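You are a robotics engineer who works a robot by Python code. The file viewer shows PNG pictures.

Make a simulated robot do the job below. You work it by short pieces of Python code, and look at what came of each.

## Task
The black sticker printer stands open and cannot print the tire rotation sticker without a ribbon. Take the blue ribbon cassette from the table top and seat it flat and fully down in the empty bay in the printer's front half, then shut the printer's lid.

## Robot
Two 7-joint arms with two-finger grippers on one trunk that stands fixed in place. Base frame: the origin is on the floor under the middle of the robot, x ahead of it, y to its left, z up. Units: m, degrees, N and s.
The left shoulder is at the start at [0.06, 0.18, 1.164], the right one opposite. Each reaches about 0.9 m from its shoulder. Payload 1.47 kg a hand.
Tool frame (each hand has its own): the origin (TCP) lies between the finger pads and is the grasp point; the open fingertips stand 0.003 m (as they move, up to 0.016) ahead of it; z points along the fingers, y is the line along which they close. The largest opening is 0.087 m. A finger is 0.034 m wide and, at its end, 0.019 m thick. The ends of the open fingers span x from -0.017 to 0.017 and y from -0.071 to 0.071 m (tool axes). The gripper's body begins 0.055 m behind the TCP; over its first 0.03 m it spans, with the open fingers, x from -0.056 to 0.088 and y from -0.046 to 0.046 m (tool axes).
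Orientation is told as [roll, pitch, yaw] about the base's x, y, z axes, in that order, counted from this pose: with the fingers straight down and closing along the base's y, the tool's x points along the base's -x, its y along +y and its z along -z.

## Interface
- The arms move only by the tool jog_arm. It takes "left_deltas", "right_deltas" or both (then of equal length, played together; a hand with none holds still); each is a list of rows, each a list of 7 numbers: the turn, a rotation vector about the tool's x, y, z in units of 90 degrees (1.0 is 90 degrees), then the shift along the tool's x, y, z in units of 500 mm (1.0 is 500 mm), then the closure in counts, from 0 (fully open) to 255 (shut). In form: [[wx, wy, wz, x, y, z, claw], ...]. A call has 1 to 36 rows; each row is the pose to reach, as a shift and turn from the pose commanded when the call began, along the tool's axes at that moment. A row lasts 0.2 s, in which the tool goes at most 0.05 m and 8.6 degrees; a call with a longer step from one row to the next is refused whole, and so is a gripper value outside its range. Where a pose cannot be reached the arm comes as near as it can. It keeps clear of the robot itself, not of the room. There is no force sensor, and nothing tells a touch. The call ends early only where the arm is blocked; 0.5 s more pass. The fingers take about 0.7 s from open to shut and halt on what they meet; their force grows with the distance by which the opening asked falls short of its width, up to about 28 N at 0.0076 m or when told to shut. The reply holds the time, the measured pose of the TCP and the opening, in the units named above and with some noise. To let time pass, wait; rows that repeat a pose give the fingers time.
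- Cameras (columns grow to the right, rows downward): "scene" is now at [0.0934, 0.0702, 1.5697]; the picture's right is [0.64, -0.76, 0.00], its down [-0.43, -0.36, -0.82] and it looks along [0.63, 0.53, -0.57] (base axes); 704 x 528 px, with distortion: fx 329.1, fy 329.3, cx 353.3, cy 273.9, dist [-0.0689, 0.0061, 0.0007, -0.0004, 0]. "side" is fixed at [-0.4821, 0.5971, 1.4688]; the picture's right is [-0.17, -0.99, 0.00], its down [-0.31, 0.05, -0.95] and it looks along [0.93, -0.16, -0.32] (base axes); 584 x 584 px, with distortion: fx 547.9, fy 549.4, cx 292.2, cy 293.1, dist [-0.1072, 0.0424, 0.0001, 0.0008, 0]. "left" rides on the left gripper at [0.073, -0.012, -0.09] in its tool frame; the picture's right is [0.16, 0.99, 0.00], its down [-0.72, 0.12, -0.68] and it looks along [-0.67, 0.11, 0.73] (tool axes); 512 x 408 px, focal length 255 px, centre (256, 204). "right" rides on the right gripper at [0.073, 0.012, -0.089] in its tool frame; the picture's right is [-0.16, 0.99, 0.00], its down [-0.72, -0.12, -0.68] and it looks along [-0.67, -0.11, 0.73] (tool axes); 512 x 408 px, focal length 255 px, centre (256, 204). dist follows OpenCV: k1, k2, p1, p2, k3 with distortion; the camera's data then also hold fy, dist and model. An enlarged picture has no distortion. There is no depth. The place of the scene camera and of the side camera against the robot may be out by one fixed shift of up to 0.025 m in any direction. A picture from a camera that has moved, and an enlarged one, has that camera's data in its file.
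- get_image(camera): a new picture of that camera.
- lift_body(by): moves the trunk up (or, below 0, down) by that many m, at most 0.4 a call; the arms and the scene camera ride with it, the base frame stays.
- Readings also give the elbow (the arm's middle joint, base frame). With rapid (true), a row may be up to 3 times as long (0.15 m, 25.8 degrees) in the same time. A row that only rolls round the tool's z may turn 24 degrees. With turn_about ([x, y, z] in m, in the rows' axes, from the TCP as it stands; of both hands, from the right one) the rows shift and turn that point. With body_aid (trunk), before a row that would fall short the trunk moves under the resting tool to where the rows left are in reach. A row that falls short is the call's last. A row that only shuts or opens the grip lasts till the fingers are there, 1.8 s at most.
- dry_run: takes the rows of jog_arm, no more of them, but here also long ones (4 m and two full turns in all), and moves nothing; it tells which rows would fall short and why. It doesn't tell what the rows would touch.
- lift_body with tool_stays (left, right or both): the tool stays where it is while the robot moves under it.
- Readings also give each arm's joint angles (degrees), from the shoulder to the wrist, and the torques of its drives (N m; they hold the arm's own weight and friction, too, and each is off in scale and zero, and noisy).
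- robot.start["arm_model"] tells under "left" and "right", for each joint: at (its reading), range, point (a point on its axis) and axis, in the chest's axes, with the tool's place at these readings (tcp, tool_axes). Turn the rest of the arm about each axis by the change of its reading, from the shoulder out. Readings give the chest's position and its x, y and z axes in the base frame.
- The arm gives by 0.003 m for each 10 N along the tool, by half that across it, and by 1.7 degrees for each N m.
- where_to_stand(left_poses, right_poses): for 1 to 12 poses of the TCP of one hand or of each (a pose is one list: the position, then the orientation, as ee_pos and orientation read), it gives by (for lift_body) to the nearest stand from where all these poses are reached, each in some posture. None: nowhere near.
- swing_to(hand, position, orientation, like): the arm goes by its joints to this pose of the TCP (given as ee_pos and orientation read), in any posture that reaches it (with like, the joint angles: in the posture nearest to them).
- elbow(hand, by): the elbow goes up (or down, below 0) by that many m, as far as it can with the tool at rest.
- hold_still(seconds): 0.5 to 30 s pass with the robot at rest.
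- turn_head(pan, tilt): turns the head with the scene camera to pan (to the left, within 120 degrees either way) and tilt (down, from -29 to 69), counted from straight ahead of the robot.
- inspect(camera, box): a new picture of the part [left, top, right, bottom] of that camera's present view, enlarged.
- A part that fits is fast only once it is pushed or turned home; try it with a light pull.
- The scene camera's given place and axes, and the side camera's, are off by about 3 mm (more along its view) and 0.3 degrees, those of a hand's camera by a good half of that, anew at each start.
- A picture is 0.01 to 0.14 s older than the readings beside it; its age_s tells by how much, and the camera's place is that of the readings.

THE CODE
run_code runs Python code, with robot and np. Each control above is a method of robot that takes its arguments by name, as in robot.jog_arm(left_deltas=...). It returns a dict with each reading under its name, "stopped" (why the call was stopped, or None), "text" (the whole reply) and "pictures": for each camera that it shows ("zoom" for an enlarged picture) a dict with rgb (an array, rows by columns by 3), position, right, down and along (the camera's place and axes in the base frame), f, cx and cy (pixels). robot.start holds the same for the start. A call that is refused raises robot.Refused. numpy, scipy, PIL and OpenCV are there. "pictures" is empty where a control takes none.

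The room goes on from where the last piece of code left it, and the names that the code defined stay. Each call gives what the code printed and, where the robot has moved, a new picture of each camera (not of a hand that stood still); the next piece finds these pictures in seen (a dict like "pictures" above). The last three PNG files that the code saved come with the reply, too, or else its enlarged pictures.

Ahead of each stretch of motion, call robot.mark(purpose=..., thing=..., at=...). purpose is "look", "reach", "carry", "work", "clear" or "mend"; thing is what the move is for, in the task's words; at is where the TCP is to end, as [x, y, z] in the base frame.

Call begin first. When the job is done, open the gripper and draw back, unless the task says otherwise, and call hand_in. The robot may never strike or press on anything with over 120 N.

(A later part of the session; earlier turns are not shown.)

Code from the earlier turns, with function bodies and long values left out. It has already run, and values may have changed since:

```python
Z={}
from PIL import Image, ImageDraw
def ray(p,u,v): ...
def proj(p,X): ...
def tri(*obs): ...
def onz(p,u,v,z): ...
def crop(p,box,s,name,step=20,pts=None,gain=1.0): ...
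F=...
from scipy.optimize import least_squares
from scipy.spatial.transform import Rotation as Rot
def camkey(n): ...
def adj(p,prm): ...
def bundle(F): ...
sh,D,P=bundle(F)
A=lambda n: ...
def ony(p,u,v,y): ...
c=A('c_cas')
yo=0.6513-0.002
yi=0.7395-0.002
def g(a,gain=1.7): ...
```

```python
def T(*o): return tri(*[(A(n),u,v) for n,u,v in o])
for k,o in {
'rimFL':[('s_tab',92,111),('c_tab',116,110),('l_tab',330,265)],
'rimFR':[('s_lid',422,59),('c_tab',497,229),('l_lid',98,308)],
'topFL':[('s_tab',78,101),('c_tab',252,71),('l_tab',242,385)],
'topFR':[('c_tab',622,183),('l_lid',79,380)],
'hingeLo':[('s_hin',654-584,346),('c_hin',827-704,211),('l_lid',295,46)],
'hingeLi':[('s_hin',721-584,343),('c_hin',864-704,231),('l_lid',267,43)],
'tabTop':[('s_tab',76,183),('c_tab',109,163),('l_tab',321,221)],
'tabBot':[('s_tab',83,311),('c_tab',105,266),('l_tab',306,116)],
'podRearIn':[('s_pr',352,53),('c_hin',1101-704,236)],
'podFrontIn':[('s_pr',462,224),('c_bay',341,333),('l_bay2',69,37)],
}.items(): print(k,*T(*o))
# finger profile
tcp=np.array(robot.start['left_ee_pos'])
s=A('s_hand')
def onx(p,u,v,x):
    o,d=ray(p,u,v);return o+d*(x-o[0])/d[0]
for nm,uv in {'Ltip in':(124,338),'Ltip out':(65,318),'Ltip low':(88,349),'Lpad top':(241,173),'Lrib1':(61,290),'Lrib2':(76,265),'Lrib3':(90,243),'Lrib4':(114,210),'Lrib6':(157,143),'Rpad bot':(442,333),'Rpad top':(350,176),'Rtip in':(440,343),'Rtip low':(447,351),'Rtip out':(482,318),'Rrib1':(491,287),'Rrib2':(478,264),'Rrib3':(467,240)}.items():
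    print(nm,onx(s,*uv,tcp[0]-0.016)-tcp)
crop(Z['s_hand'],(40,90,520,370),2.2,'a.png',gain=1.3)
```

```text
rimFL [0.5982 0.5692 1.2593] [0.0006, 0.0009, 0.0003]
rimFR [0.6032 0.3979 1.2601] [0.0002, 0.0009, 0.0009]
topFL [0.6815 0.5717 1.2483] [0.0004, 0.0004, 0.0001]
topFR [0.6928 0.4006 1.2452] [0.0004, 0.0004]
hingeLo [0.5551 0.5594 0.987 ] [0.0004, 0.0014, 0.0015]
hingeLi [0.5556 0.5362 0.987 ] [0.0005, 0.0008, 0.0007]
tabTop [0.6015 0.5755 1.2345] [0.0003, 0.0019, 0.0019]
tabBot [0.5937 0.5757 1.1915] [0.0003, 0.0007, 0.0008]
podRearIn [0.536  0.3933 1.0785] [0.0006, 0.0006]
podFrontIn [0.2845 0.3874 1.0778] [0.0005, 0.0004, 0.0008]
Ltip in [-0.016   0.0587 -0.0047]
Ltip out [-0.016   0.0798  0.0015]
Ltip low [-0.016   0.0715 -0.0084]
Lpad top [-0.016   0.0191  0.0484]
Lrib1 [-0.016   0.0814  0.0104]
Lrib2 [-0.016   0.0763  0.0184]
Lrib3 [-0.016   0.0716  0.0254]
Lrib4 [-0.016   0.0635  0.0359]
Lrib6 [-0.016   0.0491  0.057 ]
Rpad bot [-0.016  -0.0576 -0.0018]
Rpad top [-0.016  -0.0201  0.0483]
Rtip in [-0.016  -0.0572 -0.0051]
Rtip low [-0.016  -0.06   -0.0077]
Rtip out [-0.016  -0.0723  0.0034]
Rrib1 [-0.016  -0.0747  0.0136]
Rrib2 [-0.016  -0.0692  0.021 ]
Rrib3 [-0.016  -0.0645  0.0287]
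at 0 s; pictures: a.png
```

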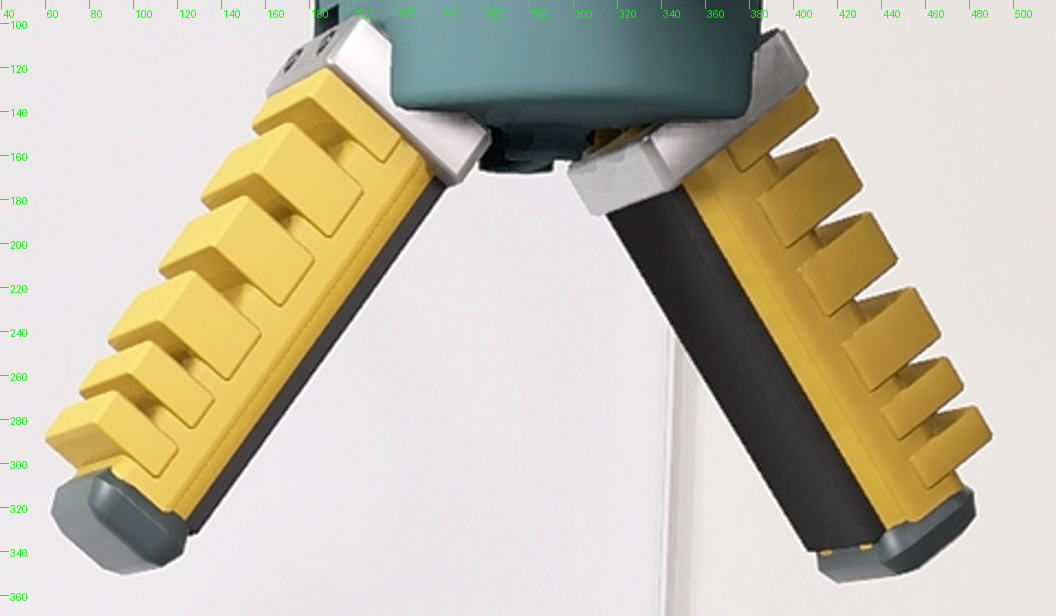

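```python
from scipy.spatial.transform import Slerp
R0=np.diag([-1.,1,-1])
def RofO(o): return Rot.from_euler('xyz',o,degrees=True).as_matrix()@R0
def OofR(R): return Rot.from_matrix(R@R0.T).as_euler('xyz',degrees=True)
cmd={'p':np.array(robot.start['left_ee_pos'],float),'R':RofO(robot.start['left_orientation']),'c':0}
def mkrows(poses):
    rows=[]
    for p,R,c in poses:
        w=Rot.from_matrix(cmd['R'].T@R).as_rotvec()/(np.pi/2)
        t=cmd['R'].T@(np.array(p)-cmd['p'])/0.5
        rows.append([*map(float,w),*map(float,t),float(c)])
    return rows
def steps(poses):
    q=[(cmd['p'],cmd['R'],0)]+list(poses)
    return max(np.linalg.norm(np.array(a[0])-b[0]) for a,b in zip(q,q[1:])), max(np.degrees(Rot.from_matrix(a[1].T@b[1]).magnitude()) for a,b in zip(q,q[1:]))
def go(poses,**kw):
    global last
    r=robot.jog_arm(left_deltas=mkrows(poses),**kw); last=r
    if r['stopped'] is None:
        cmd['p'],cmd['R'],cmd['c']=np.array(poses[-1][0],float),poses[-1][1],poses[-1][2]
    else:
        cmd['p'],cmd['R']=np.array(r['left_ee_pos'],float),RofO(r['left_orientation'])
    print('stopped',r['stopped'],'| t',r['clock'],'pos',r['left_ee_pos'],'ori',r['left_orientation'],'w',r['left_gripper_width'],'\n q',r['left_joint angles'],'tau',r['left_joint torques'],'elbow',r['left_elbow'],'chest',r['chest position'])
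    return r
def ease(t): return t*t*(3-2*t)
def bez(ctrl,n,R1,c1,Rfrac=1.0,cspan=(0,1)):
    pts=np.array([cmd['p']]+[np.array(c,float) for c in ctrl])
    def B(t):
        q=pts.copy()
        while len(q)>1: q=q[:-1]*(1-t)+q[1:]*t
        return q[0]
    ts=np.linspace(0,1,400); C=np.array([B(t) for t in ts]); s=np.r_[0,np.cumsum(np.linalg.norm(np.diff(C,axis=0),axis=1))]
    sl=Slerp([0,1],Rot.from_matrix([cmd['R'],R1])); out=[]
    for i in range(1,n+1):
        u=i/n; e=ease(u)
        p=np.array([np.interp(e*s[-1],s,C[:,k]) for k in range(3)])
        k=np.clip((u-cspan[0])/(cspan[1]-cspan[0]),0,1)
        out.append((p,sl(ease(min(1,u/Rfrac))).as_matrix(),cmd['c']+(c1-cmd['c'])*k))
    return out
Rg=RofO([0,0,-90])
pre=np.array([0.2445,0.6955,1.01])
path=bez([[0.27,0.62,1.33],[0.2445,0.6955,1.2],pre],22,Rg,158,Rfrac=0.9,cspan=(0.3,0.8))
print(steps(path))
print(robot.dry_run(left_deltas=mkrows(path))['text'])
more=path+[(np.array([0.2445,0.6955,0.94]),Rg,158),(np.array([0.2445,0.6955,1.06]),Rg,158),(np.array([0.358,0.462,1.06]),Rg,158),(np.array([0.358,0.462,1.0]),Rg,158),(np.array([0.358,0.48,1.32]),Rg,158),(np.array([0.65,0.545,1.32]),Rg,158),(np.array([0.645,0.545,1.24]),Rg,158)]
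print(robot.dry_run(left_deltas=mkrows(more))['text'])
```

```text
(np.float64(0.043636108735936194), np.float64(6.801257343773282))
every row is in reach
left hand would fall short: row 28, 29 (row 28: joint 6 at its end (1 is at the shoulder); short by 0.087 m and 0.0 degrees; no clear posture reaches the last pose from here; it does with the tool turned by [21.0, -21.0, 0.0] degrees about the base axes; with body_aid the robot looks for a place from which the rows are in reach)
at 0 s; pictures: scene, side
```

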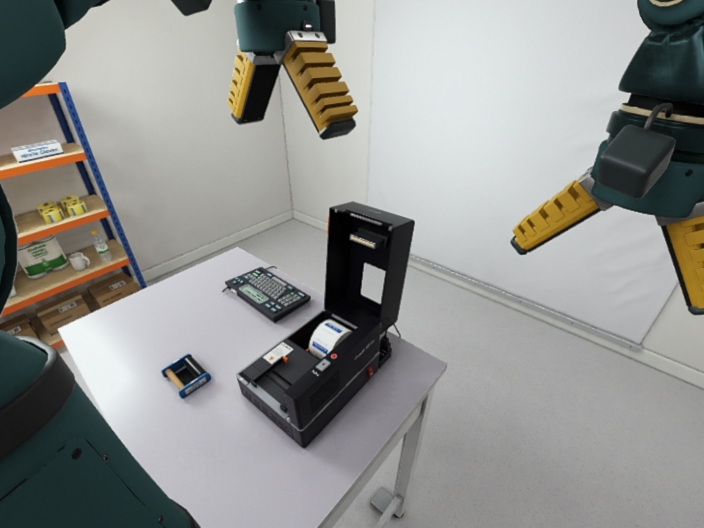

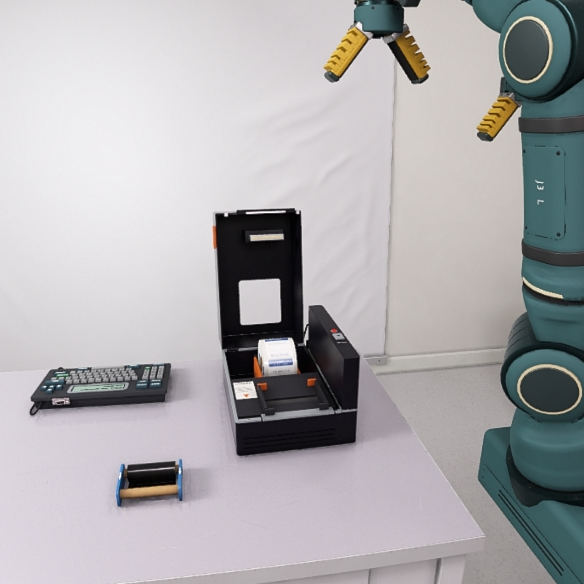

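```python
M=robot.start['arm_model']['left']
q0=np.array(M['at']); rng=np.array(M['range']); PT=np.array(M['point']); AX=np.array(M['axis']); AX/=np.linalg.norm(AX,axis=1)[:,None]
chest0=np.array(robot.start['chest position'])
def fk(q,chest=chest0,allp=False):
    R=np.eye(3);t=np.zeros(3);pts=[]
    for i in range(7):
        pts.append(R@PT[i]+t+chest)
        Ri=Rot.from_rotvec(AX[i]*np.radians(q[i]-q0[i])).as_matrix()
        t=t+R@(PT[i]-Ri@PT[i]); R=R@Ri
    p=R@np.array(M['tcp'])+t+chest; Rt=R@np.array(M['tool_axes']).T
    return (p,Rt,pts) if allp else (p,Rt)
def ik(p,R,qi,chest=chest0,w=1e-4):
    def f(q):
        a,b=fk(q,chest); return np.r_[a-p,0.2*Rot.from_matrix(b@R.T).as_rotvec(),w*np.radians(q-qi)]
    s=least_squares(f,np.clip(qi,rng[:,0]+1.1,rng[:,1]-1.1),bounds=(rng[:,0]+1,rng[:,1]-1))
    return s.x,np.linalg.norm(s.fun[:6])
psi=np.radians(1.6)
ex=np.array([np.cos(psi),np.sin(psi),0]); ey=np.array([-np.sin(psi),np.cos(psi),0]); ez=np.array([0,0,1.])
H=np.array([0.5553,0.548,0.987])
def lidpt(a,r,h,dy=0):
    a=np.radians(a); return H+r*(-np.cos(a)*ex+np.sin(a)*ez)+h*(np.sin(a)*ex+np.cos(a)*ez)+dy*ey
def Rphi(phi):
    f=np.radians(phi); z=np.cos(f)*ex-np.sin(f)*ez; x=ey; return np.c_[x,np.cross(z,x),z]
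print(lidpt(99,0.2755,0),lidpt(99,0.2755,0.088), OofR(Rphi(90)))
for dz in (0,0.06):
  for a,phi in [(99,99),(99,90),(99,80),(99,70),(99,60),(99,50),(99,40),(80,80),(80,70),(80,60),(70,70),(70,60),(60,60),(40,40),(20,25),(10,20),(0,45)]:
    q,e=ik(lidpt(a,0.268,0.045),Rphi(phi),np.array([52,0,30,60,-10,100,60.]),chest0+[0,0,dz])
    print(dz,a,phi,np.round(q),round(e,4))
```

```text
[0.5984 0.5492 1.2591] [0.6853 0.5516 1.2453] [  0.    0.  -88.4]
0 99 99 [  27.   55.   47.   12.  -67.  108. -116.] 0.0462
0 99 90 [  29.   54.   47.   12.  -63.  104. -115.] 0.0281
0 99 80 [  30.   54.   47.   12.  -57.   99. -115.] 0.0076
0 99 70 [  41.   42.   41.   38.  -41.   80. -108.] 0.0
0 99 60 [  53.   38.   52.   54.  -42.   65. -104.] 0.0
0 99 50 [  64.   37.   63.   65.  -45.   52. -101.] 0.0
0 99 40 [ 73.  39.  73.  74. -52.  40. -97.] 0.0
0 80 80 [  54.   32.   49.   56.  -41.   86. -105.] 0.0
0 80 70 [  65.   28.   58.   66.  -39.   72. -104.] 0.0
0 80 60 [  78.   29.   71.   75.  -41.   60. -102.] 0.0
0 70 70 [  80.   24.   68.   78.  -36.   68. -104.] 0.0
0 70 60 [ 95.  32.  90.  85. -48.  62. -97.] 0.0
0 60 60 [  74.    4.   37.   94.    2.   47. -134.] 0.0
0 40 40 [-53. -60. -61. 118. -70.  47. -90.] 0.0
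0 20 25 [ 84.   4.   9. 129. -91. -56. -59.] 0.0
0 10 20 [ 96.  13.  18. 131. -88. -61. -72.] 0.0
0 0 45 [ 128.   27.   71.  124.   10.   14. -171.] 0.0375
0.06 99 99 [  29.   59.   45.   12.  -65.  106. -115.] 0.0315
0.06 99 90 [  30.   59.   46.   12.  -62.  102. -115.] 0.0132
0.06 99 80 [  36.   49.   34.   32.  -42.   87. -110.] 0.0
0.06 99 70 [  48.   43.   46.   50.  -44.   71. -104.] 0.0
0.06 99 60 [  58.   40.   55.   62.  -46.   58. -101.] 0.0
0.06 99 50 [ 67.  41.  64.  72. -50.  45. -98.] 0.0
0.06 99 40 [ 75.  43.  72.  79. -58.  34. -94.] 0.0
0.06 80 80 [  59.   33.   51.   65.  -43.   77. -102.] 0.0
0.06 80 70 [  69.   31.   60.   74.  -43.   65. -101.] 0.0
0.06 80 60 [ 81.  33.  72.  82. -47.  54. -98.] 0.0
0.06 70 70 [  84.   28.   71.   85.  -43.   62. -100.] 0.0
0.06 70 60 [ 95.  35.  87.  92. -52.  55. -95.] 0.0
0.06 60 60 [106.  41.  99. 100. -60.  57. -91.] 0.0
0.06 40 40 [-53. -64. -69. 121. -78.  43. -88.] 0.0
0.06 20 25 [ 94.  14.  20. 129. -87. -53. -71.] 0.0
0.06 10 20 [107.  25.  31. 129. -88. -54. -82.] 0.0
0.06 0 45 [ 97.  21.  25. 128. -93. -30. -71.] 0.0
at 0 s; pictures: none, as the robot has not moved
```

```python
def Rpb(phi,beta):
    # lean about the closing axis so that the fingers point toward +y
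    return Rphi(phi)@Rot.from_rotvec([0,np.radians(beta),0]).as_matrix()
print(Rpb(99,30)[:,2])
for dz in (0,0.06):
  for y in (-0.12,-0.08,-0.04):
    for beta in (0,15,25,35):
      out=[]
      for phi in (99,105):
        q,e=ik(lidpt(99,0.266,0.045,y),Rpb(phi,beta),np.array([40,40,40,40,-40,90,-110.]),chest0+[0,0,dz])
        out.append((np.round(q).astype(int).tolist(),round(e,3)))
      print(dz,y,beta,out)
```

```text
[-0.1494  0.496  -0.8554]
0 -0.12 0 [([14, 56, 5, 12, -28, 113, -109], np.float64(0.01)), ([9, 56, -30, 14, 0, 114, -113], np.float64(0.022))]
0 -0.12 15 [([15, 51, 26, 27, -58, 108, -102], np.float64(0.0)), ([8, 58, -8, 12, -34, 113, -113], np.float64(0.008))]
0 -0.12 25 [([15, 47, 25, 39, -64, 103, -97], np.float64(0.0)), ([11, 54, 20, 25, -65, 111, -106], np.float64(0.0))]
0 -0.12 35 [([14, 45, 23, 48, -71, 100, -92], np.float64(0.0)), ([12, 49, 20, 39, -71, 105, -100], np.float64(0.0))]
0 -0.08 0 [([18, 55, 12, 12, -34, 111, -112], np.float64(0.02)), ([14, 56, -13, 12, -15, 113, -115], np.float64(0.033))]
0 -0.08 15 [([14, 57, 14, 12, -51, 109, -113], np.float64(0.005)), ([12, 57, -1, 12, -40, 111, -116], np.float64(0.016))]
0 -0.08 25 [([17, 50, 23, 31, -64, 103, -104], np.float64(0.0)), ([10, 59, -5, 12, -46, 108, -117], np.float64(0.004))]
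0 -0.08 35 [([17, 46, 22, 43, -71, 98, -98], np.float64(0.0)), ([14, 51, 18, 33, -71, 104, -106], np.float64(0.0))]
0 -0.04 0 [([20, 54, 5, 12, -29, 108, -115], np.float64(0.032)), ([18, 55, -8, 12, -20, 110, -117], np.float64(0.044))]
0 -0.04 15 [([17, 56, 9, 12, -47, 105, -116], np.float64(0.015)), ([16, 56, 2, 12, -43, 108, -119], np.float64(0.026))]
0 -0.04 25 [([14, 57, 6, 12, -53, 103, -117], np.float64(0.002)), ([13, 58, 1, 12, -51, 105, -120], np.float64(0.013))]
0 -0.04 35 [([18, 49, 20, 35, -71, 97, -104], np.float64(0.0)), ([14, 57, 14, 17, -71, 104, -116], np.float64(0.0))]
0.06 -0.12 0 [([23, 54, 32, 29, -47, 106, -100], np.float64(0.0)), ([15, 61, 4, 12, -28, 114, -109], np.float64(0.007))]
0.06 -0.12 15 [([22, 49, 28, 43, -56, 99, -94], np.float64(0.0)), ([18, 55, 25, 31, -58, 107, -101], np.float64(0.0))]
0.06 -0.12 25 [([20, 47, 26, 50, -63, 96, -90], np.float64(0.0)), ([17, 51, 23, 42, -64, 103, -96], np.float64(0.0))]
0.06 -0.12 35 [([18, 46, 24, 57, -71, 95, -85], np.float64(0.0)), ([16, 49, 22, 50, -71, 100, -92], np.float64(0.0))]
0.06 -0.08 0 [([20, 60, 17, 12, -39, 109, -111], np.float64(0.005)), ([19, 60, 9, 12, -34, 112, -112], np.float64(0.018))]
0.06 -0.08 15 [([23, 51, 27, 35, -57, 100, -101], np.float64(0.0)), ([15, 62, 5, 12, -44, 109, -114], np.float64(0.002))]
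0.06 -0.08 25 [([22, 48, 25, 45, -64, 95, -95], np.float64(0.0)), ([18, 54, 22, 34, -64, 102, -103], np.float64(0.0))]
0.06 -0.08 35 [([20, 46, 23, 53, -71, 93, -90], np.float64(0.0)), ([18, 50, 20, 45, -71, 98, -97], np.float64(0.0))]
0.06 -0.04 0 [([22, 59, 8, 12, -31, 106, -115], np.float64(0.017)), ([20, 59, -3, 12, -23, 109, -116], np.float64(0.03))]
0.06 -0.04 15 [([19, 60, 15, 12, -51, 104, -115], np.float64(0.0)), ([18, 61, 8, 12, -47, 106, -117], np.float64(0.012))]
0.06 -0.04 25 [([23, 51, 23, 37, -64, 95, -102], np.float64(0.0)), ([18, 60, 18, 17, -65, 104, -114], np.float64(0.0))]
0.06 -0.04 35 [([22, 48, 21, 47, -71, 91, -96], np.float64(0.0)), ([20, 52, 18, 38, -71, 97, -103], np.float64(0.0))]
at 0 s; pictures: none, as the robot has not moved
```

```python
robot.mark(purpose='reach',thing='blue ribbon cassette',at=[0.2445,0.6955,0.94])
r=go(path)
```

```text
stopped None | t 4.8 pos [0.2441, 0.6946, 1.0081] ori [0.0, -0.2, -90.1] w 0.0343 
 q [66.6, 24.5, -2.8, 90.0, -8.0, 47.3, -154.6] tau [-1.45, -20.71, 0.37, -6.71, -0.01, -0.21, -0.06] elbow [0.1318, 0.448, 1.4021] chest [0.0308, 0.0002, 1.1644]
at 5 s; pictures: scene, left, side
```

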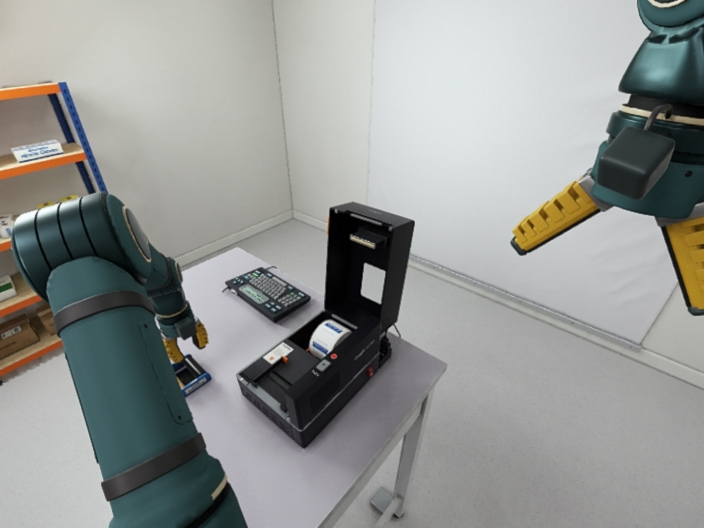

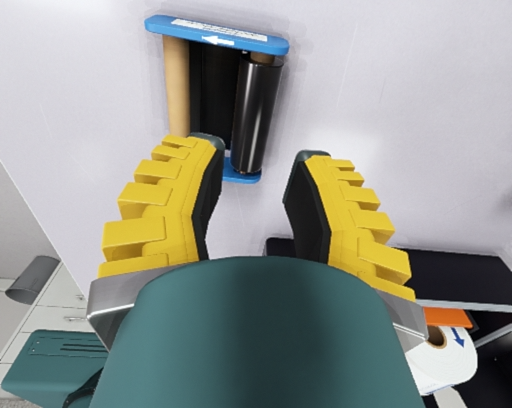

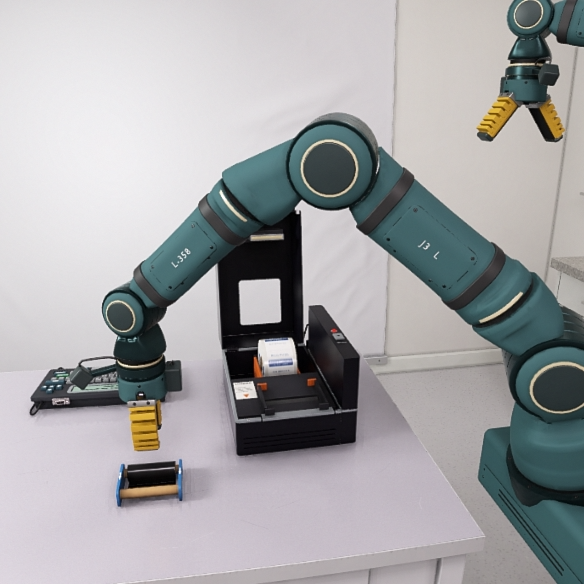

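```python
Z['m_cas']=robot.inspect(camera='left',box=[120,0,360,192])['pictures']['zoom']
Z['m_arr']=robot.inspect(camera='left',box=[135,0,305,136])['pictures']['zoom']
Z['s_h2']=robot.inspect(camera='side',box=[85,370,225,510])['pictures']['zoom']
Z['c_h2']=robot.inspect(camera='scene',box=[125,305,255,403])['pictures']['zoom']
Z['m_full']=seen['left']
crop(Z['m_cas'],(0,0,512,408),2.2,'a.png',gain=1.3)
crop(Z['m_arr'],(0,20,512,260),2.2,'b.png',gain=1.3)
Image.fromarray(np.hstack([Z['s_h2']['rgb'][:525],Z['c_h2']['rgb'][:525]])).save('c.png')
```

```text
at 5 s; pictures: a.png, b.png, c.png
```

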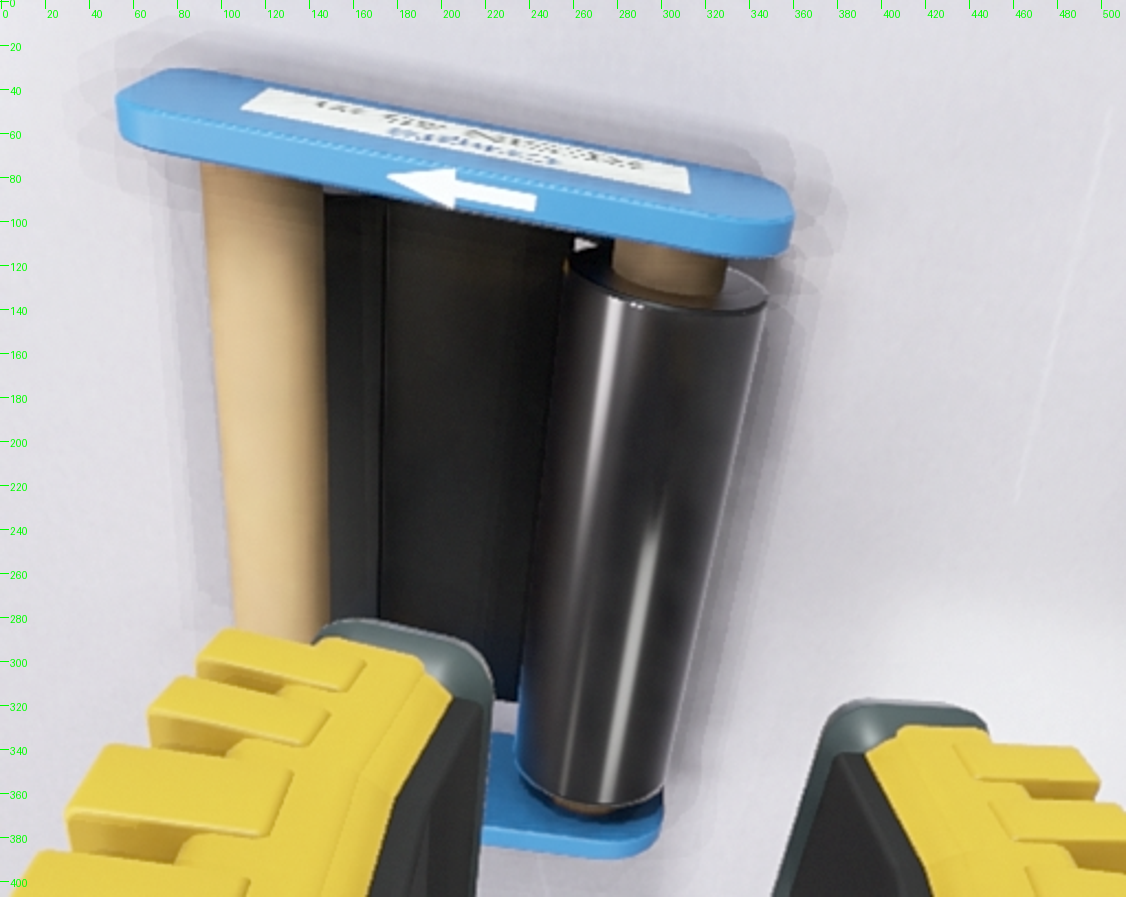

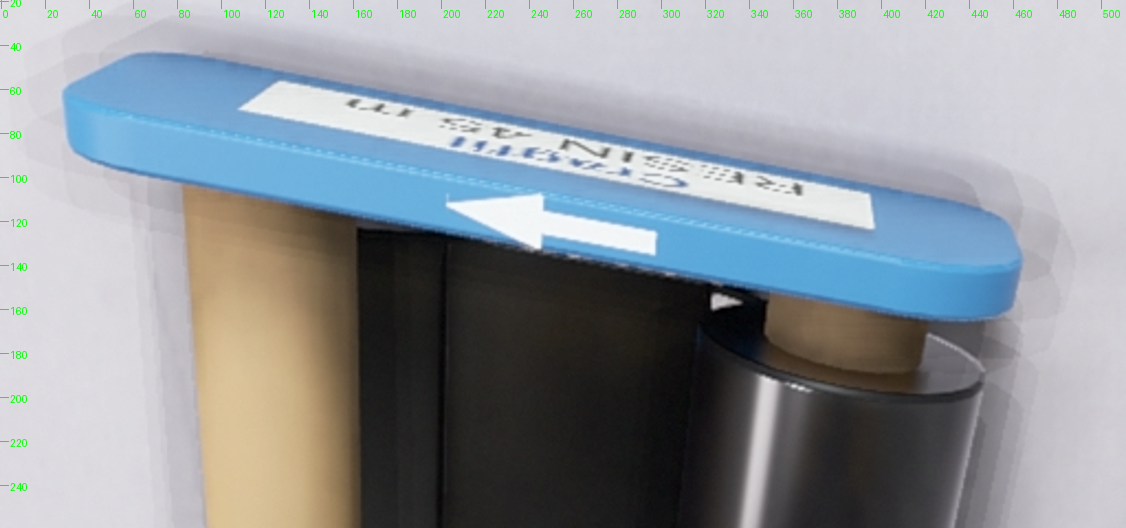

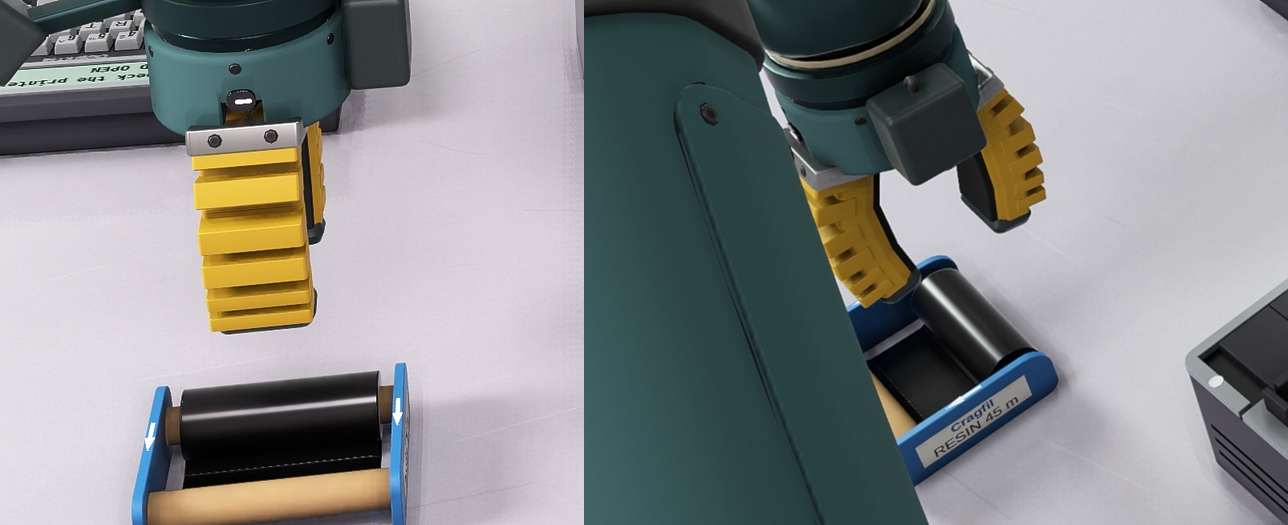

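```python
F['arrLtip'].append(('m_arr',200,111)); F['arrLtail'].append(('m_arr',297.5,130))
F['labFR']=[F['labFR'][0],F['labFR'][2]]
sh,D,P=bundle(F)
print(sh,D)
for k in ['arrLtip','arrLtail','arrRtip','arrRtail','tri','oLi','oRi','fLi','fRi']: print(k,P[k],[np.round(proj(A(n),P[k])-[u,v],1).tolist() for n,u,v in F[k]])
Z['m_fing']=robot.inspect(camera='left',box=[80,100,430,380])['pictures']['zoom']
crop(Z['m_fing'],(0,20,512,300),2.4,'a.png',gain=1.4)
```

```text
[ 0.0039  0.0048 -0.0135] {'c': array([ 0.0038,  0.0067, -0.0137,  0.001 , -0.0014,  0.0003]), 'l': array([-0.0002, -0.0003,  0.0007,  0.001 ,  0.0019,  0.0003]), 'm': array([ 0.0002,  0.0001, -0.0005,  0.0001, -0.0001,  0.0002]), 'r': array([ 0.,  0.,  0.,  0., -0.,  0.]), 's': array([ 0.0042,  0.0034, -0.014 , -0.0023, -0.0006, -0.0027])}
arrLtip [0.2111 0.7373 0.9486] [[-0.7, -0.0], [-0.5, 0.6], [0.3, 0.3]]
arrLtail [0.2272 0.7372 0.9483] [[0.8, 0.0], [0.4, -0.7], [-0.3, -0.4]]
arrRtip [0.2107 0.6495 0.9488] [[-0.4, -0.4], [0.2, 1.1]]
arrRtail [0.2267 0.6494 0.9488] [[0.2, 0.2], [-0.1, -0.4]]
tri [0.3514 0.5357 0.989 ] [[0.0, 0.3], [-0.6, -0.7], [-0.7, -0.0]]
oLi [0.3747 0.499  1.0007] [[-0.7, -0.6], [-0.8, 1.3], [-0.8, 0.4]]
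oRi [0.3761 0.425  1.0014] [[0.5, 0.1], [0.4, 0.2]]
fLi [0.289 0.497 1.001] [[-0.5, -0.5], [1.7, 0.5], [0.5, -0.5]]
fRi [0.291  0.4219 1.001 ] [[0.4, 0.5], [-0.6, -0.7], [-0.4, 0.2]]
at 5 s; pictures: a.png
```

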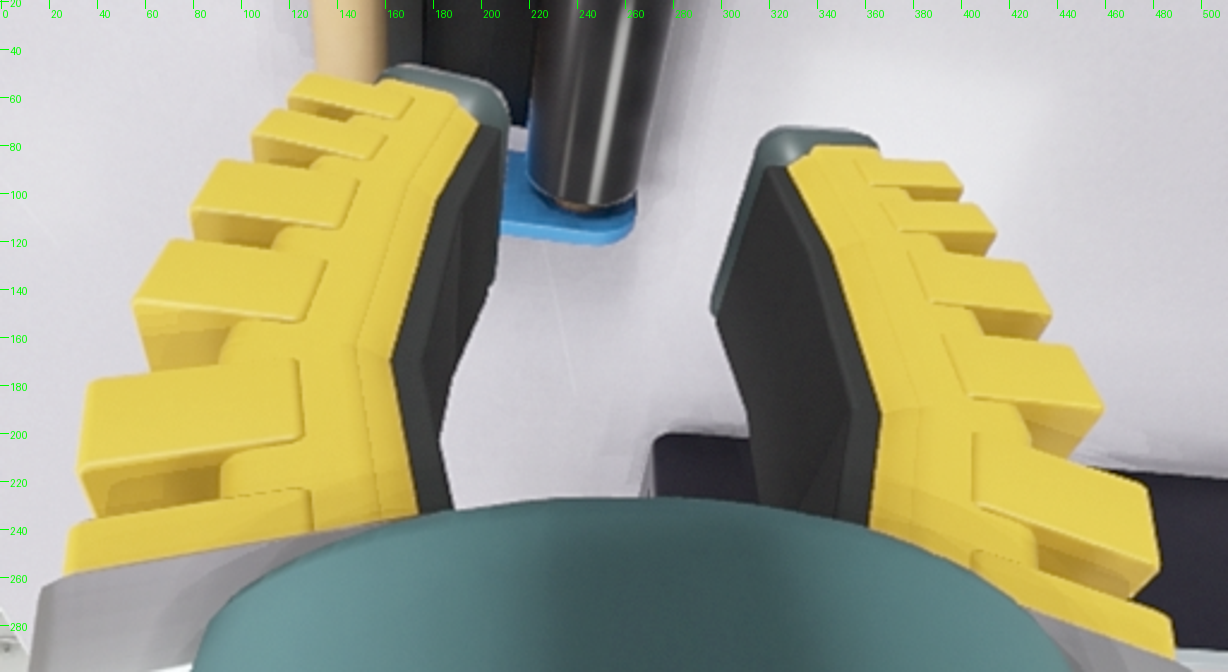

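```python
def intool(pic,u,v,xt,pose):
    p,R=pose; o,d=ray(pic,u,v); o=R.T@(o-p); d=R.T@d
    return o+d*(xt-o[0])/d[0]
pose=(np.array(r['left_ee_pos']),RofO(r['left_orientation']))
pf=Z['m_fing']
print('cam in tool',pose[1].T@(pf['position']-pose[0]))
for nm,uv in {'Lcap in':(211,64),'Lcap tip in':(203,54),'Lcap tip out':(166,46),'Lcap out':(157,52),'Lpad end':(207,73),'Lpad j2':(190,105),'Lpad j1':(175,169),'Lpad root':(188,231),'Lrib1a':(129,50),'Lrib1b':(120,59),'Lrib2a':(112,65),'Lrib2b':(104,75),'Lrib3a':(91,86),'Lrib3b':(79,106),'Lrib4a':(70,119),'Lrib4b':(55,144),'Lrib5':(33,215),
 'Rcap in':(315,82),'Rcap tip in':(323,73),'Rcap tip out':(360,75),'Rpad end':(319,90),'Rpad j2':(337,126),'Rpad j1':(354,190),'Rrib1a':(394,87),'Rrib1b':(400,97),'Rrib2b':(414,116),'Rrib3b':(437,150),'Rrib4b':(459,189)}.items():
    print(nm,intool(pf,*uv,0.0165,pose))
m=A('m_cas')
zc=0.9486-0.0143
def cyl(pic,e1,e2,z):
    # two silhouette pixels across a cylinder at axis height z
    o,d1=ray(pic,*e1);o,d2=ray(pic,*e2)
    a1=np.arctan2(d1[0],-d1[2]);a2=np.arctan2(d2[0],-d2[2]);am=(a1+a2)/2;h=o[2]-z
    return o[0]+h*np.tan(am), abs(h/np.cos(am)*np.sin((a2-a1)/2))
print('roll',cyl(m,(256,125),(348,138),zc),cyl(m,(235,340),(302,345),zc))
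print('core',cyl(m,(91,76),(146,88),zc),cyl(m,(106,280),(150,280),zc))
print('roll ends',onz(m,298,143,zc+0.013),onz(m,268,365,zc+0.013))
print('plate ends',onz(m,53,52,0.9486-0.005),onz(m,359,104,0.9486-0.005),onz(m,300,376,0.9486-0.005))
print('far plate outer top edge',onz(m,230,386,0.9486),onz(m,275,390,0.9486))
print('near plate outer top edge',onz(m,100,53,0.9486),onz(m,320,96,0.9486))
```

```text
cam in tool [ 0.0722 -0.0102 -0.0898]
Lcap in [ 0.0165 -0.015   0.0053]
Lcap tip in [ 0.0165 -0.0178  0.0103]
Lcap tip out [ 0.0165 -0.0289  0.0118]
Lcap out [ 0.0165 -0.0307  0.0076]
Lpad end [ 0.0165 -0.0156  0.0003]
Lpad j2 [ 0.0165 -0.0182 -0.0153]
Lpad j1 [ 0.0165 -0.0182 -0.0373]
Lpad root [ 0.0165 -0.0136 -0.0517]
Lrib1a [ 0.0165 -0.0382  0.0065]
Lrib1b [ 0.0165 -0.0393  0.0011]
Lrib2a [ 0.0165 -0.0404 -0.0024]
Lrib2b [ 0.0165 -0.0409 -0.0076]
Lrib3a [ 0.0165 -0.0424 -0.013 ]
Lrib3b [ 0.0165 -0.0424 -0.0212]
Lrib4a [ 0.0165 -0.0426 -0.026 ]
Lrib4b [ 0.0165 -0.0426 -0.0342]
Lrib5 [ 0.0165 -0.0395 -0.0515]
Rcap in [0.0165 0.0156 0.0037]
Rcap tip in [0.0165 0.0188 0.0095]
Rcap tip out [0.0165 0.031  0.0117]
Rpad end [ 0.0165  0.0163 -0.0003]
Rpad j2 [ 0.0165  0.0191 -0.016 ]
Rpad j1 [ 0.0165  0.0194 -0.0375]
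Rrib1a [0.0165 0.041  0.0074]
Rrib1b [0.0165 0.0414 0.0021]
Rrib2b [ 0.0165  0.0429 -0.0068]
Rrib3b [ 0.0165  0.0447 -0.0205]
Rrib4b [ 0.0165  0.0451 -0.0335]
roll (np.float64(0.24331631212639296), np.float64(0.012501133634356154)) (np.float64(0.24326454138708495), np.float64(0.011855415901854021))
core (np.float64(0.19497100439444837), np.float64(0.006696770665771502)) (np.float64(0.1949761411817591), np.float64(0.006878154166105139))
roll ends [0.242  0.7281 0.9473] [0.2436 0.6589 0.9473]
plate ends [0.1823 0.7371 0.9436] [0.2556 0.7382 0.9436] [0.2556 0.6533 0.9436]
far plate outer top edge [0.2316 0.6488 0.9486] [0.2473 0.6496 0.9486]
near plate outer top edge [0.1945 0.7396 0.9486] [0.2454 0.7393 0.9486]
at 5 s; pictures: none, as the robot has not moved
```

```python
def tw(pt,pose=pose): return pose[0]+pose[1]@np.array(pt)
prof=[(-0.0157,0.0045),(-0.0183,0.010),(-0.030,0.0118),(-0.0395,0.007),(-0.0403,0.0016),(-0.0419,-0.0072),(-0.0435,-0.021),(-0.0438,-0.034)]
pts=[tw((x,sg*y,z)) for x in(-0.0165,0.0165) for sg in (1,-1) for y,z in prof]
crop(Z['s_h2'],(120,100,440,560),2.2,'a.png',pts=[proj(A('s_h2'),p) for p in pts+[P['arrLtip'],P['arrRtip']]],gain=1.3)
crop(Z['c_h2'],(200,60,500,500),2.2,'b.png',pts=[proj(A('c_h2'),p) for p in pts+[P['arrLtip'],P['arrRtip']]],gain=1.3)
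c=A('c_cas')
print('film',ony(c,356,216,0.7281),ony(c,299,254,0.7281),ony(c,291,256,0.7281))
print('plate bottom',ony(c,400,356,0.6474),ony(c,400,298,0.6474))
```

```text
film [0.2326 0.7281 0.9222] [0.2073 0.7281 0.9212] [0.2043 0.7281 0.9227]
plate bottom [0.21   0.6474 0.9208] [0.2183 0.6474 0.9492]
at 5 s; pictures: a.png, b.png
```

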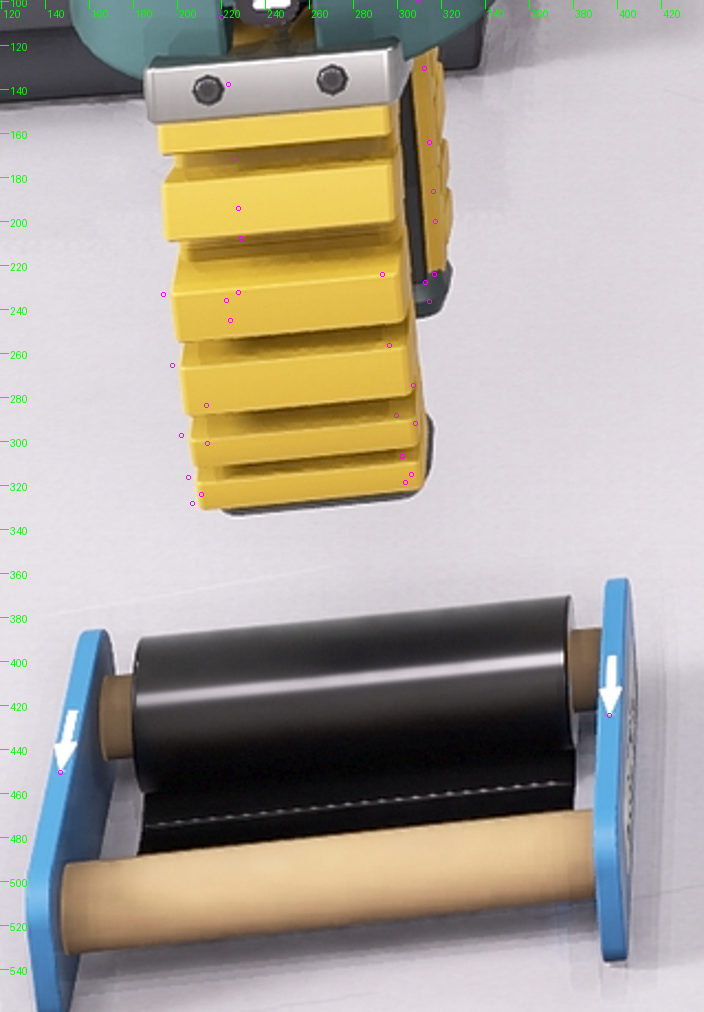

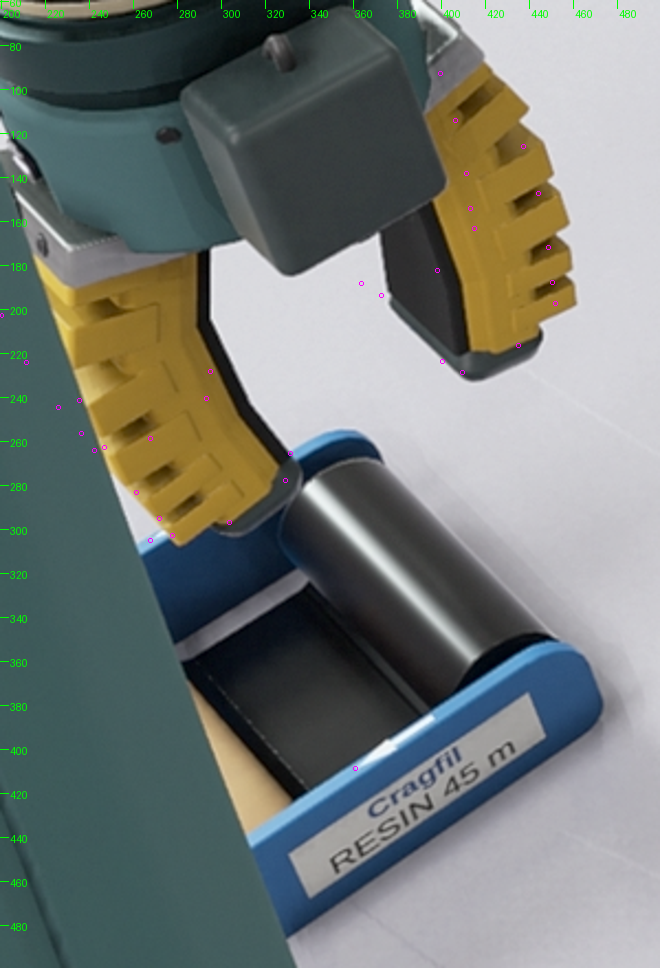

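```python
tgt=np.array([0.2442,0.6946,0.9397])
r=go(bez([tgt],7,Rg,158))
Z['n_cas']=robot.inspect(camera='left',box=[80,40,430,320])['pictures']['zoom']
Z['s_h3']=robot.inspect(camera='side',box=[95,415,205,525])['pictures']['zoom']
Z['c_h3']=robot.inspect(camera='scene',box=[128,330,246,418])['pictures']['zoom']
```

```text
stopped None | t 6.6 pos [0.2435, 0.6938, 0.9381] ori [0.0, -0.1, -90.1] w 0.0343 
 q [67.6, 31.6, -2.8, 90.3, -8.3, 39.8, -154.3] tau [-1.01, -21.49, 0.14, -6.39, 0.05, -0.22, -0.15] elbow [0.1425, 0.4743, 1.3686] chest [0.0308, 0.0001, 1.1644]
at 7 s; pictures: scene, left, side, 033_zoom.png, 034_zoom.png, 035_zoom.png
```

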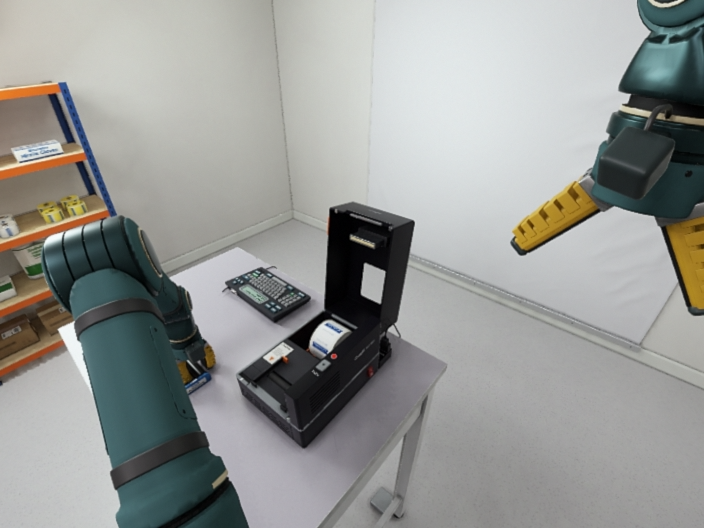

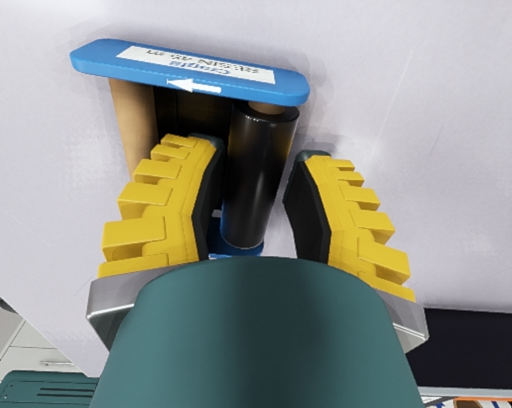

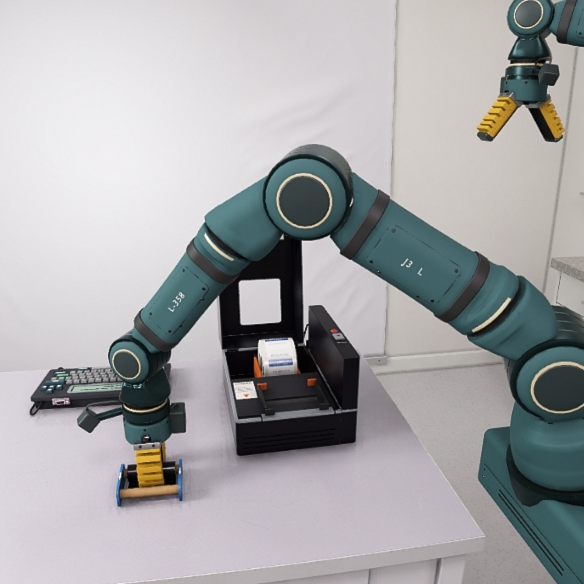

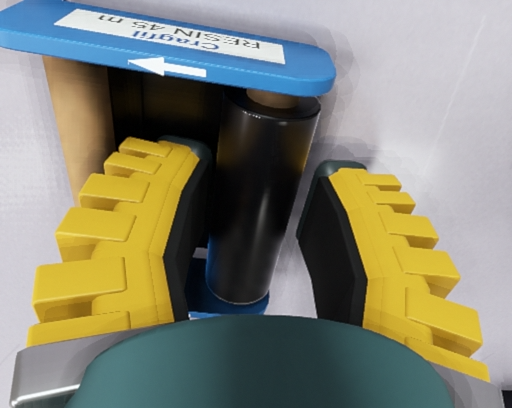

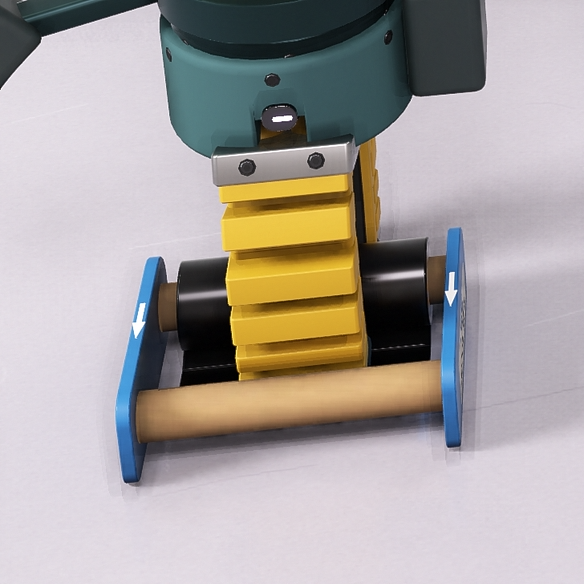

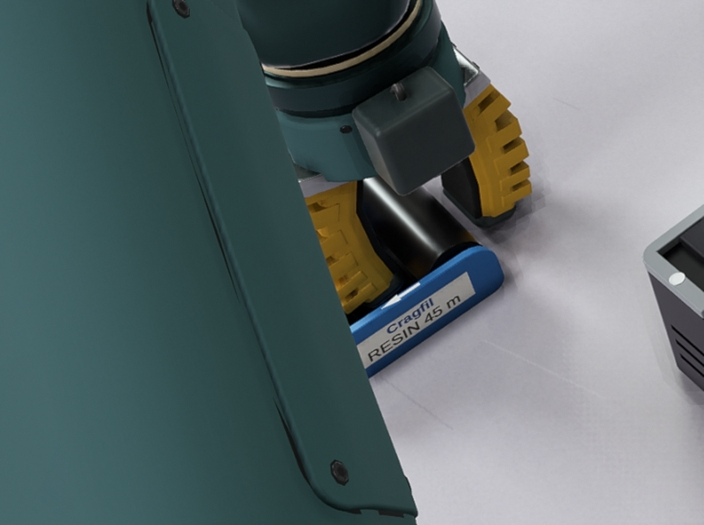

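```python
Z['n_arr']=robot.inspect(camera='left',box=[60,10,320,218])['pictures']['zoom']
r=go([(cmd['p'],Rg,255)])
pose_g=(np.array(r['left_ee_pos']),RofO(r['left_orientation']))
Z['o_arr']=robot.inspect(camera='left',box=[60,10,320,218])['pictures']['zoom']
crop(Z['n_arr'],(0,40,512,260),2.2,'a.png',gain=1.2)
crop(Z['o_arr'],(0,40,512,260),2.2,'b.png',gain=1.2)
```

```text
stopped None | t 7.4 pos [0.2439, 0.6933, 0.9406] ori [0.0, -0.1, -90.1] w 0.0135 
 q [67.6, 31.5, -2.8, 90.2, -8.3, 40.0, -154.4] tau [-1.2, -19.61, 0.0, -5.01, -0.05, -0.28, -0.07] elbow [0.1425, 0.4743, 1.3686] chest [0.0307, -0.0002, 1.1644]
at 7 s; pictures: scene, left, side, a.png, b.png
```

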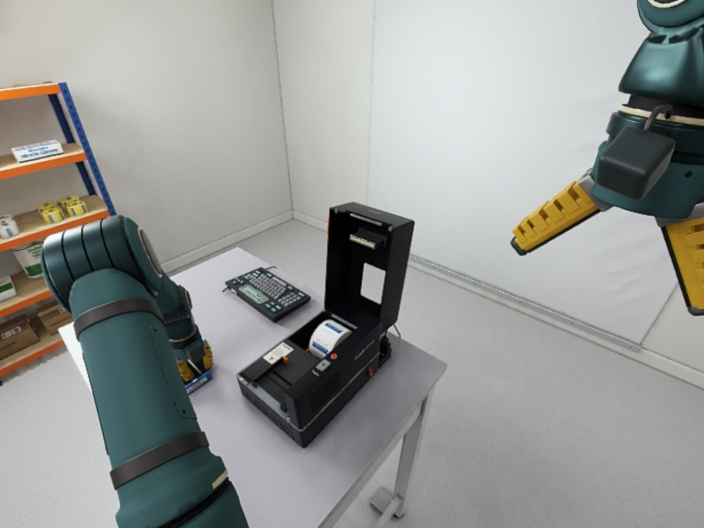

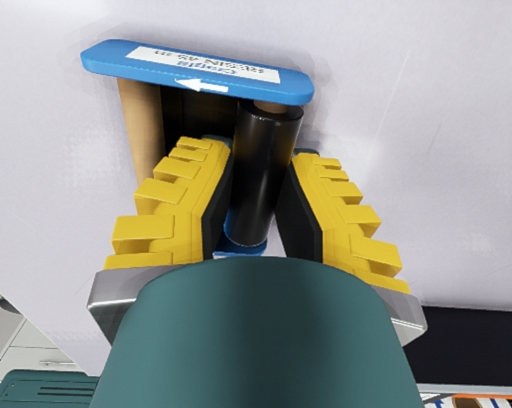

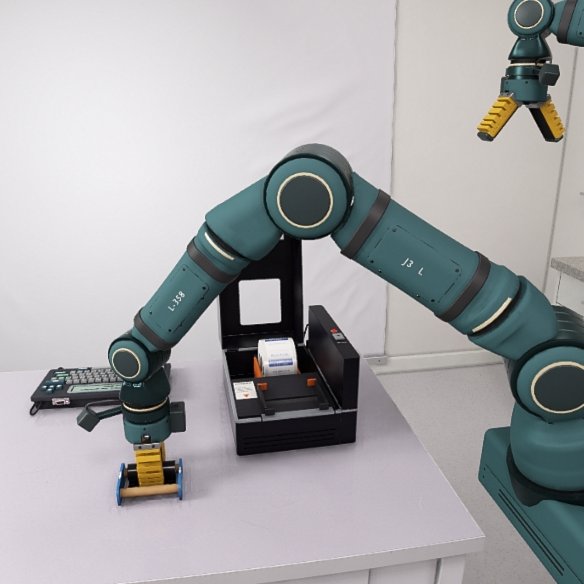

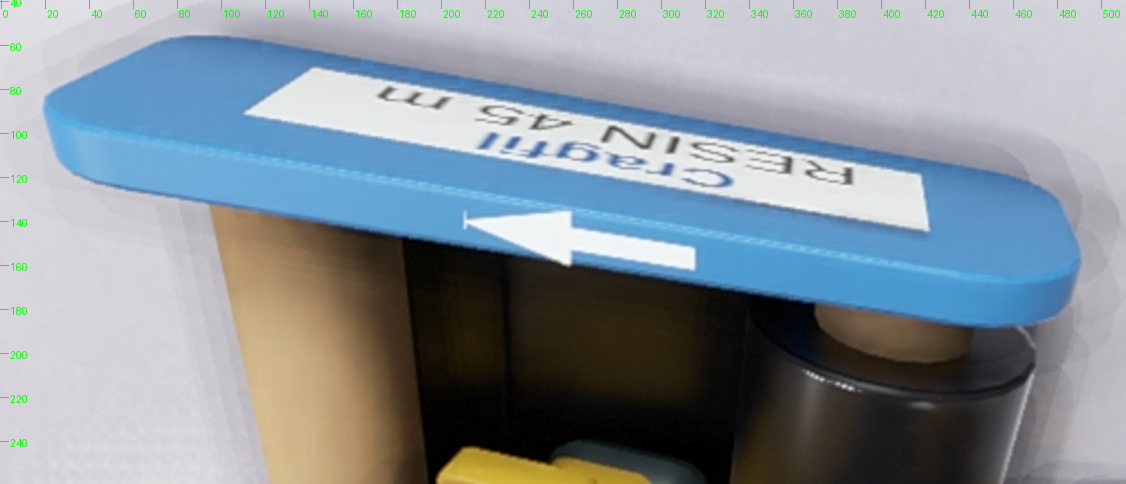

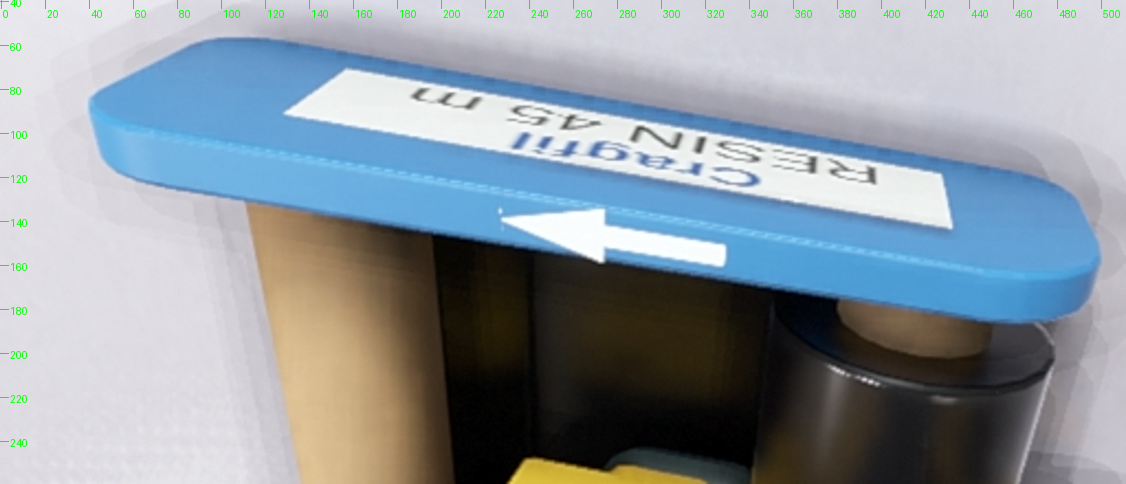

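```python
Z['o_fing']=robot.inspect(camera='left',box=[150,90,370,266])['pictures']['zoom']
Z['c_h4']=robot.inspect(camera='scene',box=[128,330,246,418])['pictures']['zoom']
crop(Z['o_fing'],(0,0,512,408),2.2,'a.png',gain=1.8)
crop(Z['c_h4'],(280,40,580,400),2.5,'b.png',gain=1.6)
print(tri((Z['m_arr'],200,111),(Z['n_arr'],209,139)),tri((Z['m_arr'],297.5,130),(Z['n_arr'],315.5,157)))
```

```text
(array([0.2102, 0.7368, 0.9463]), [0.0003, 0.0003]) (array([0.2266, 0.7361, 0.9442]), [0.0003, 0.0003])
at 7 s; pictures: a.png, b.png
```

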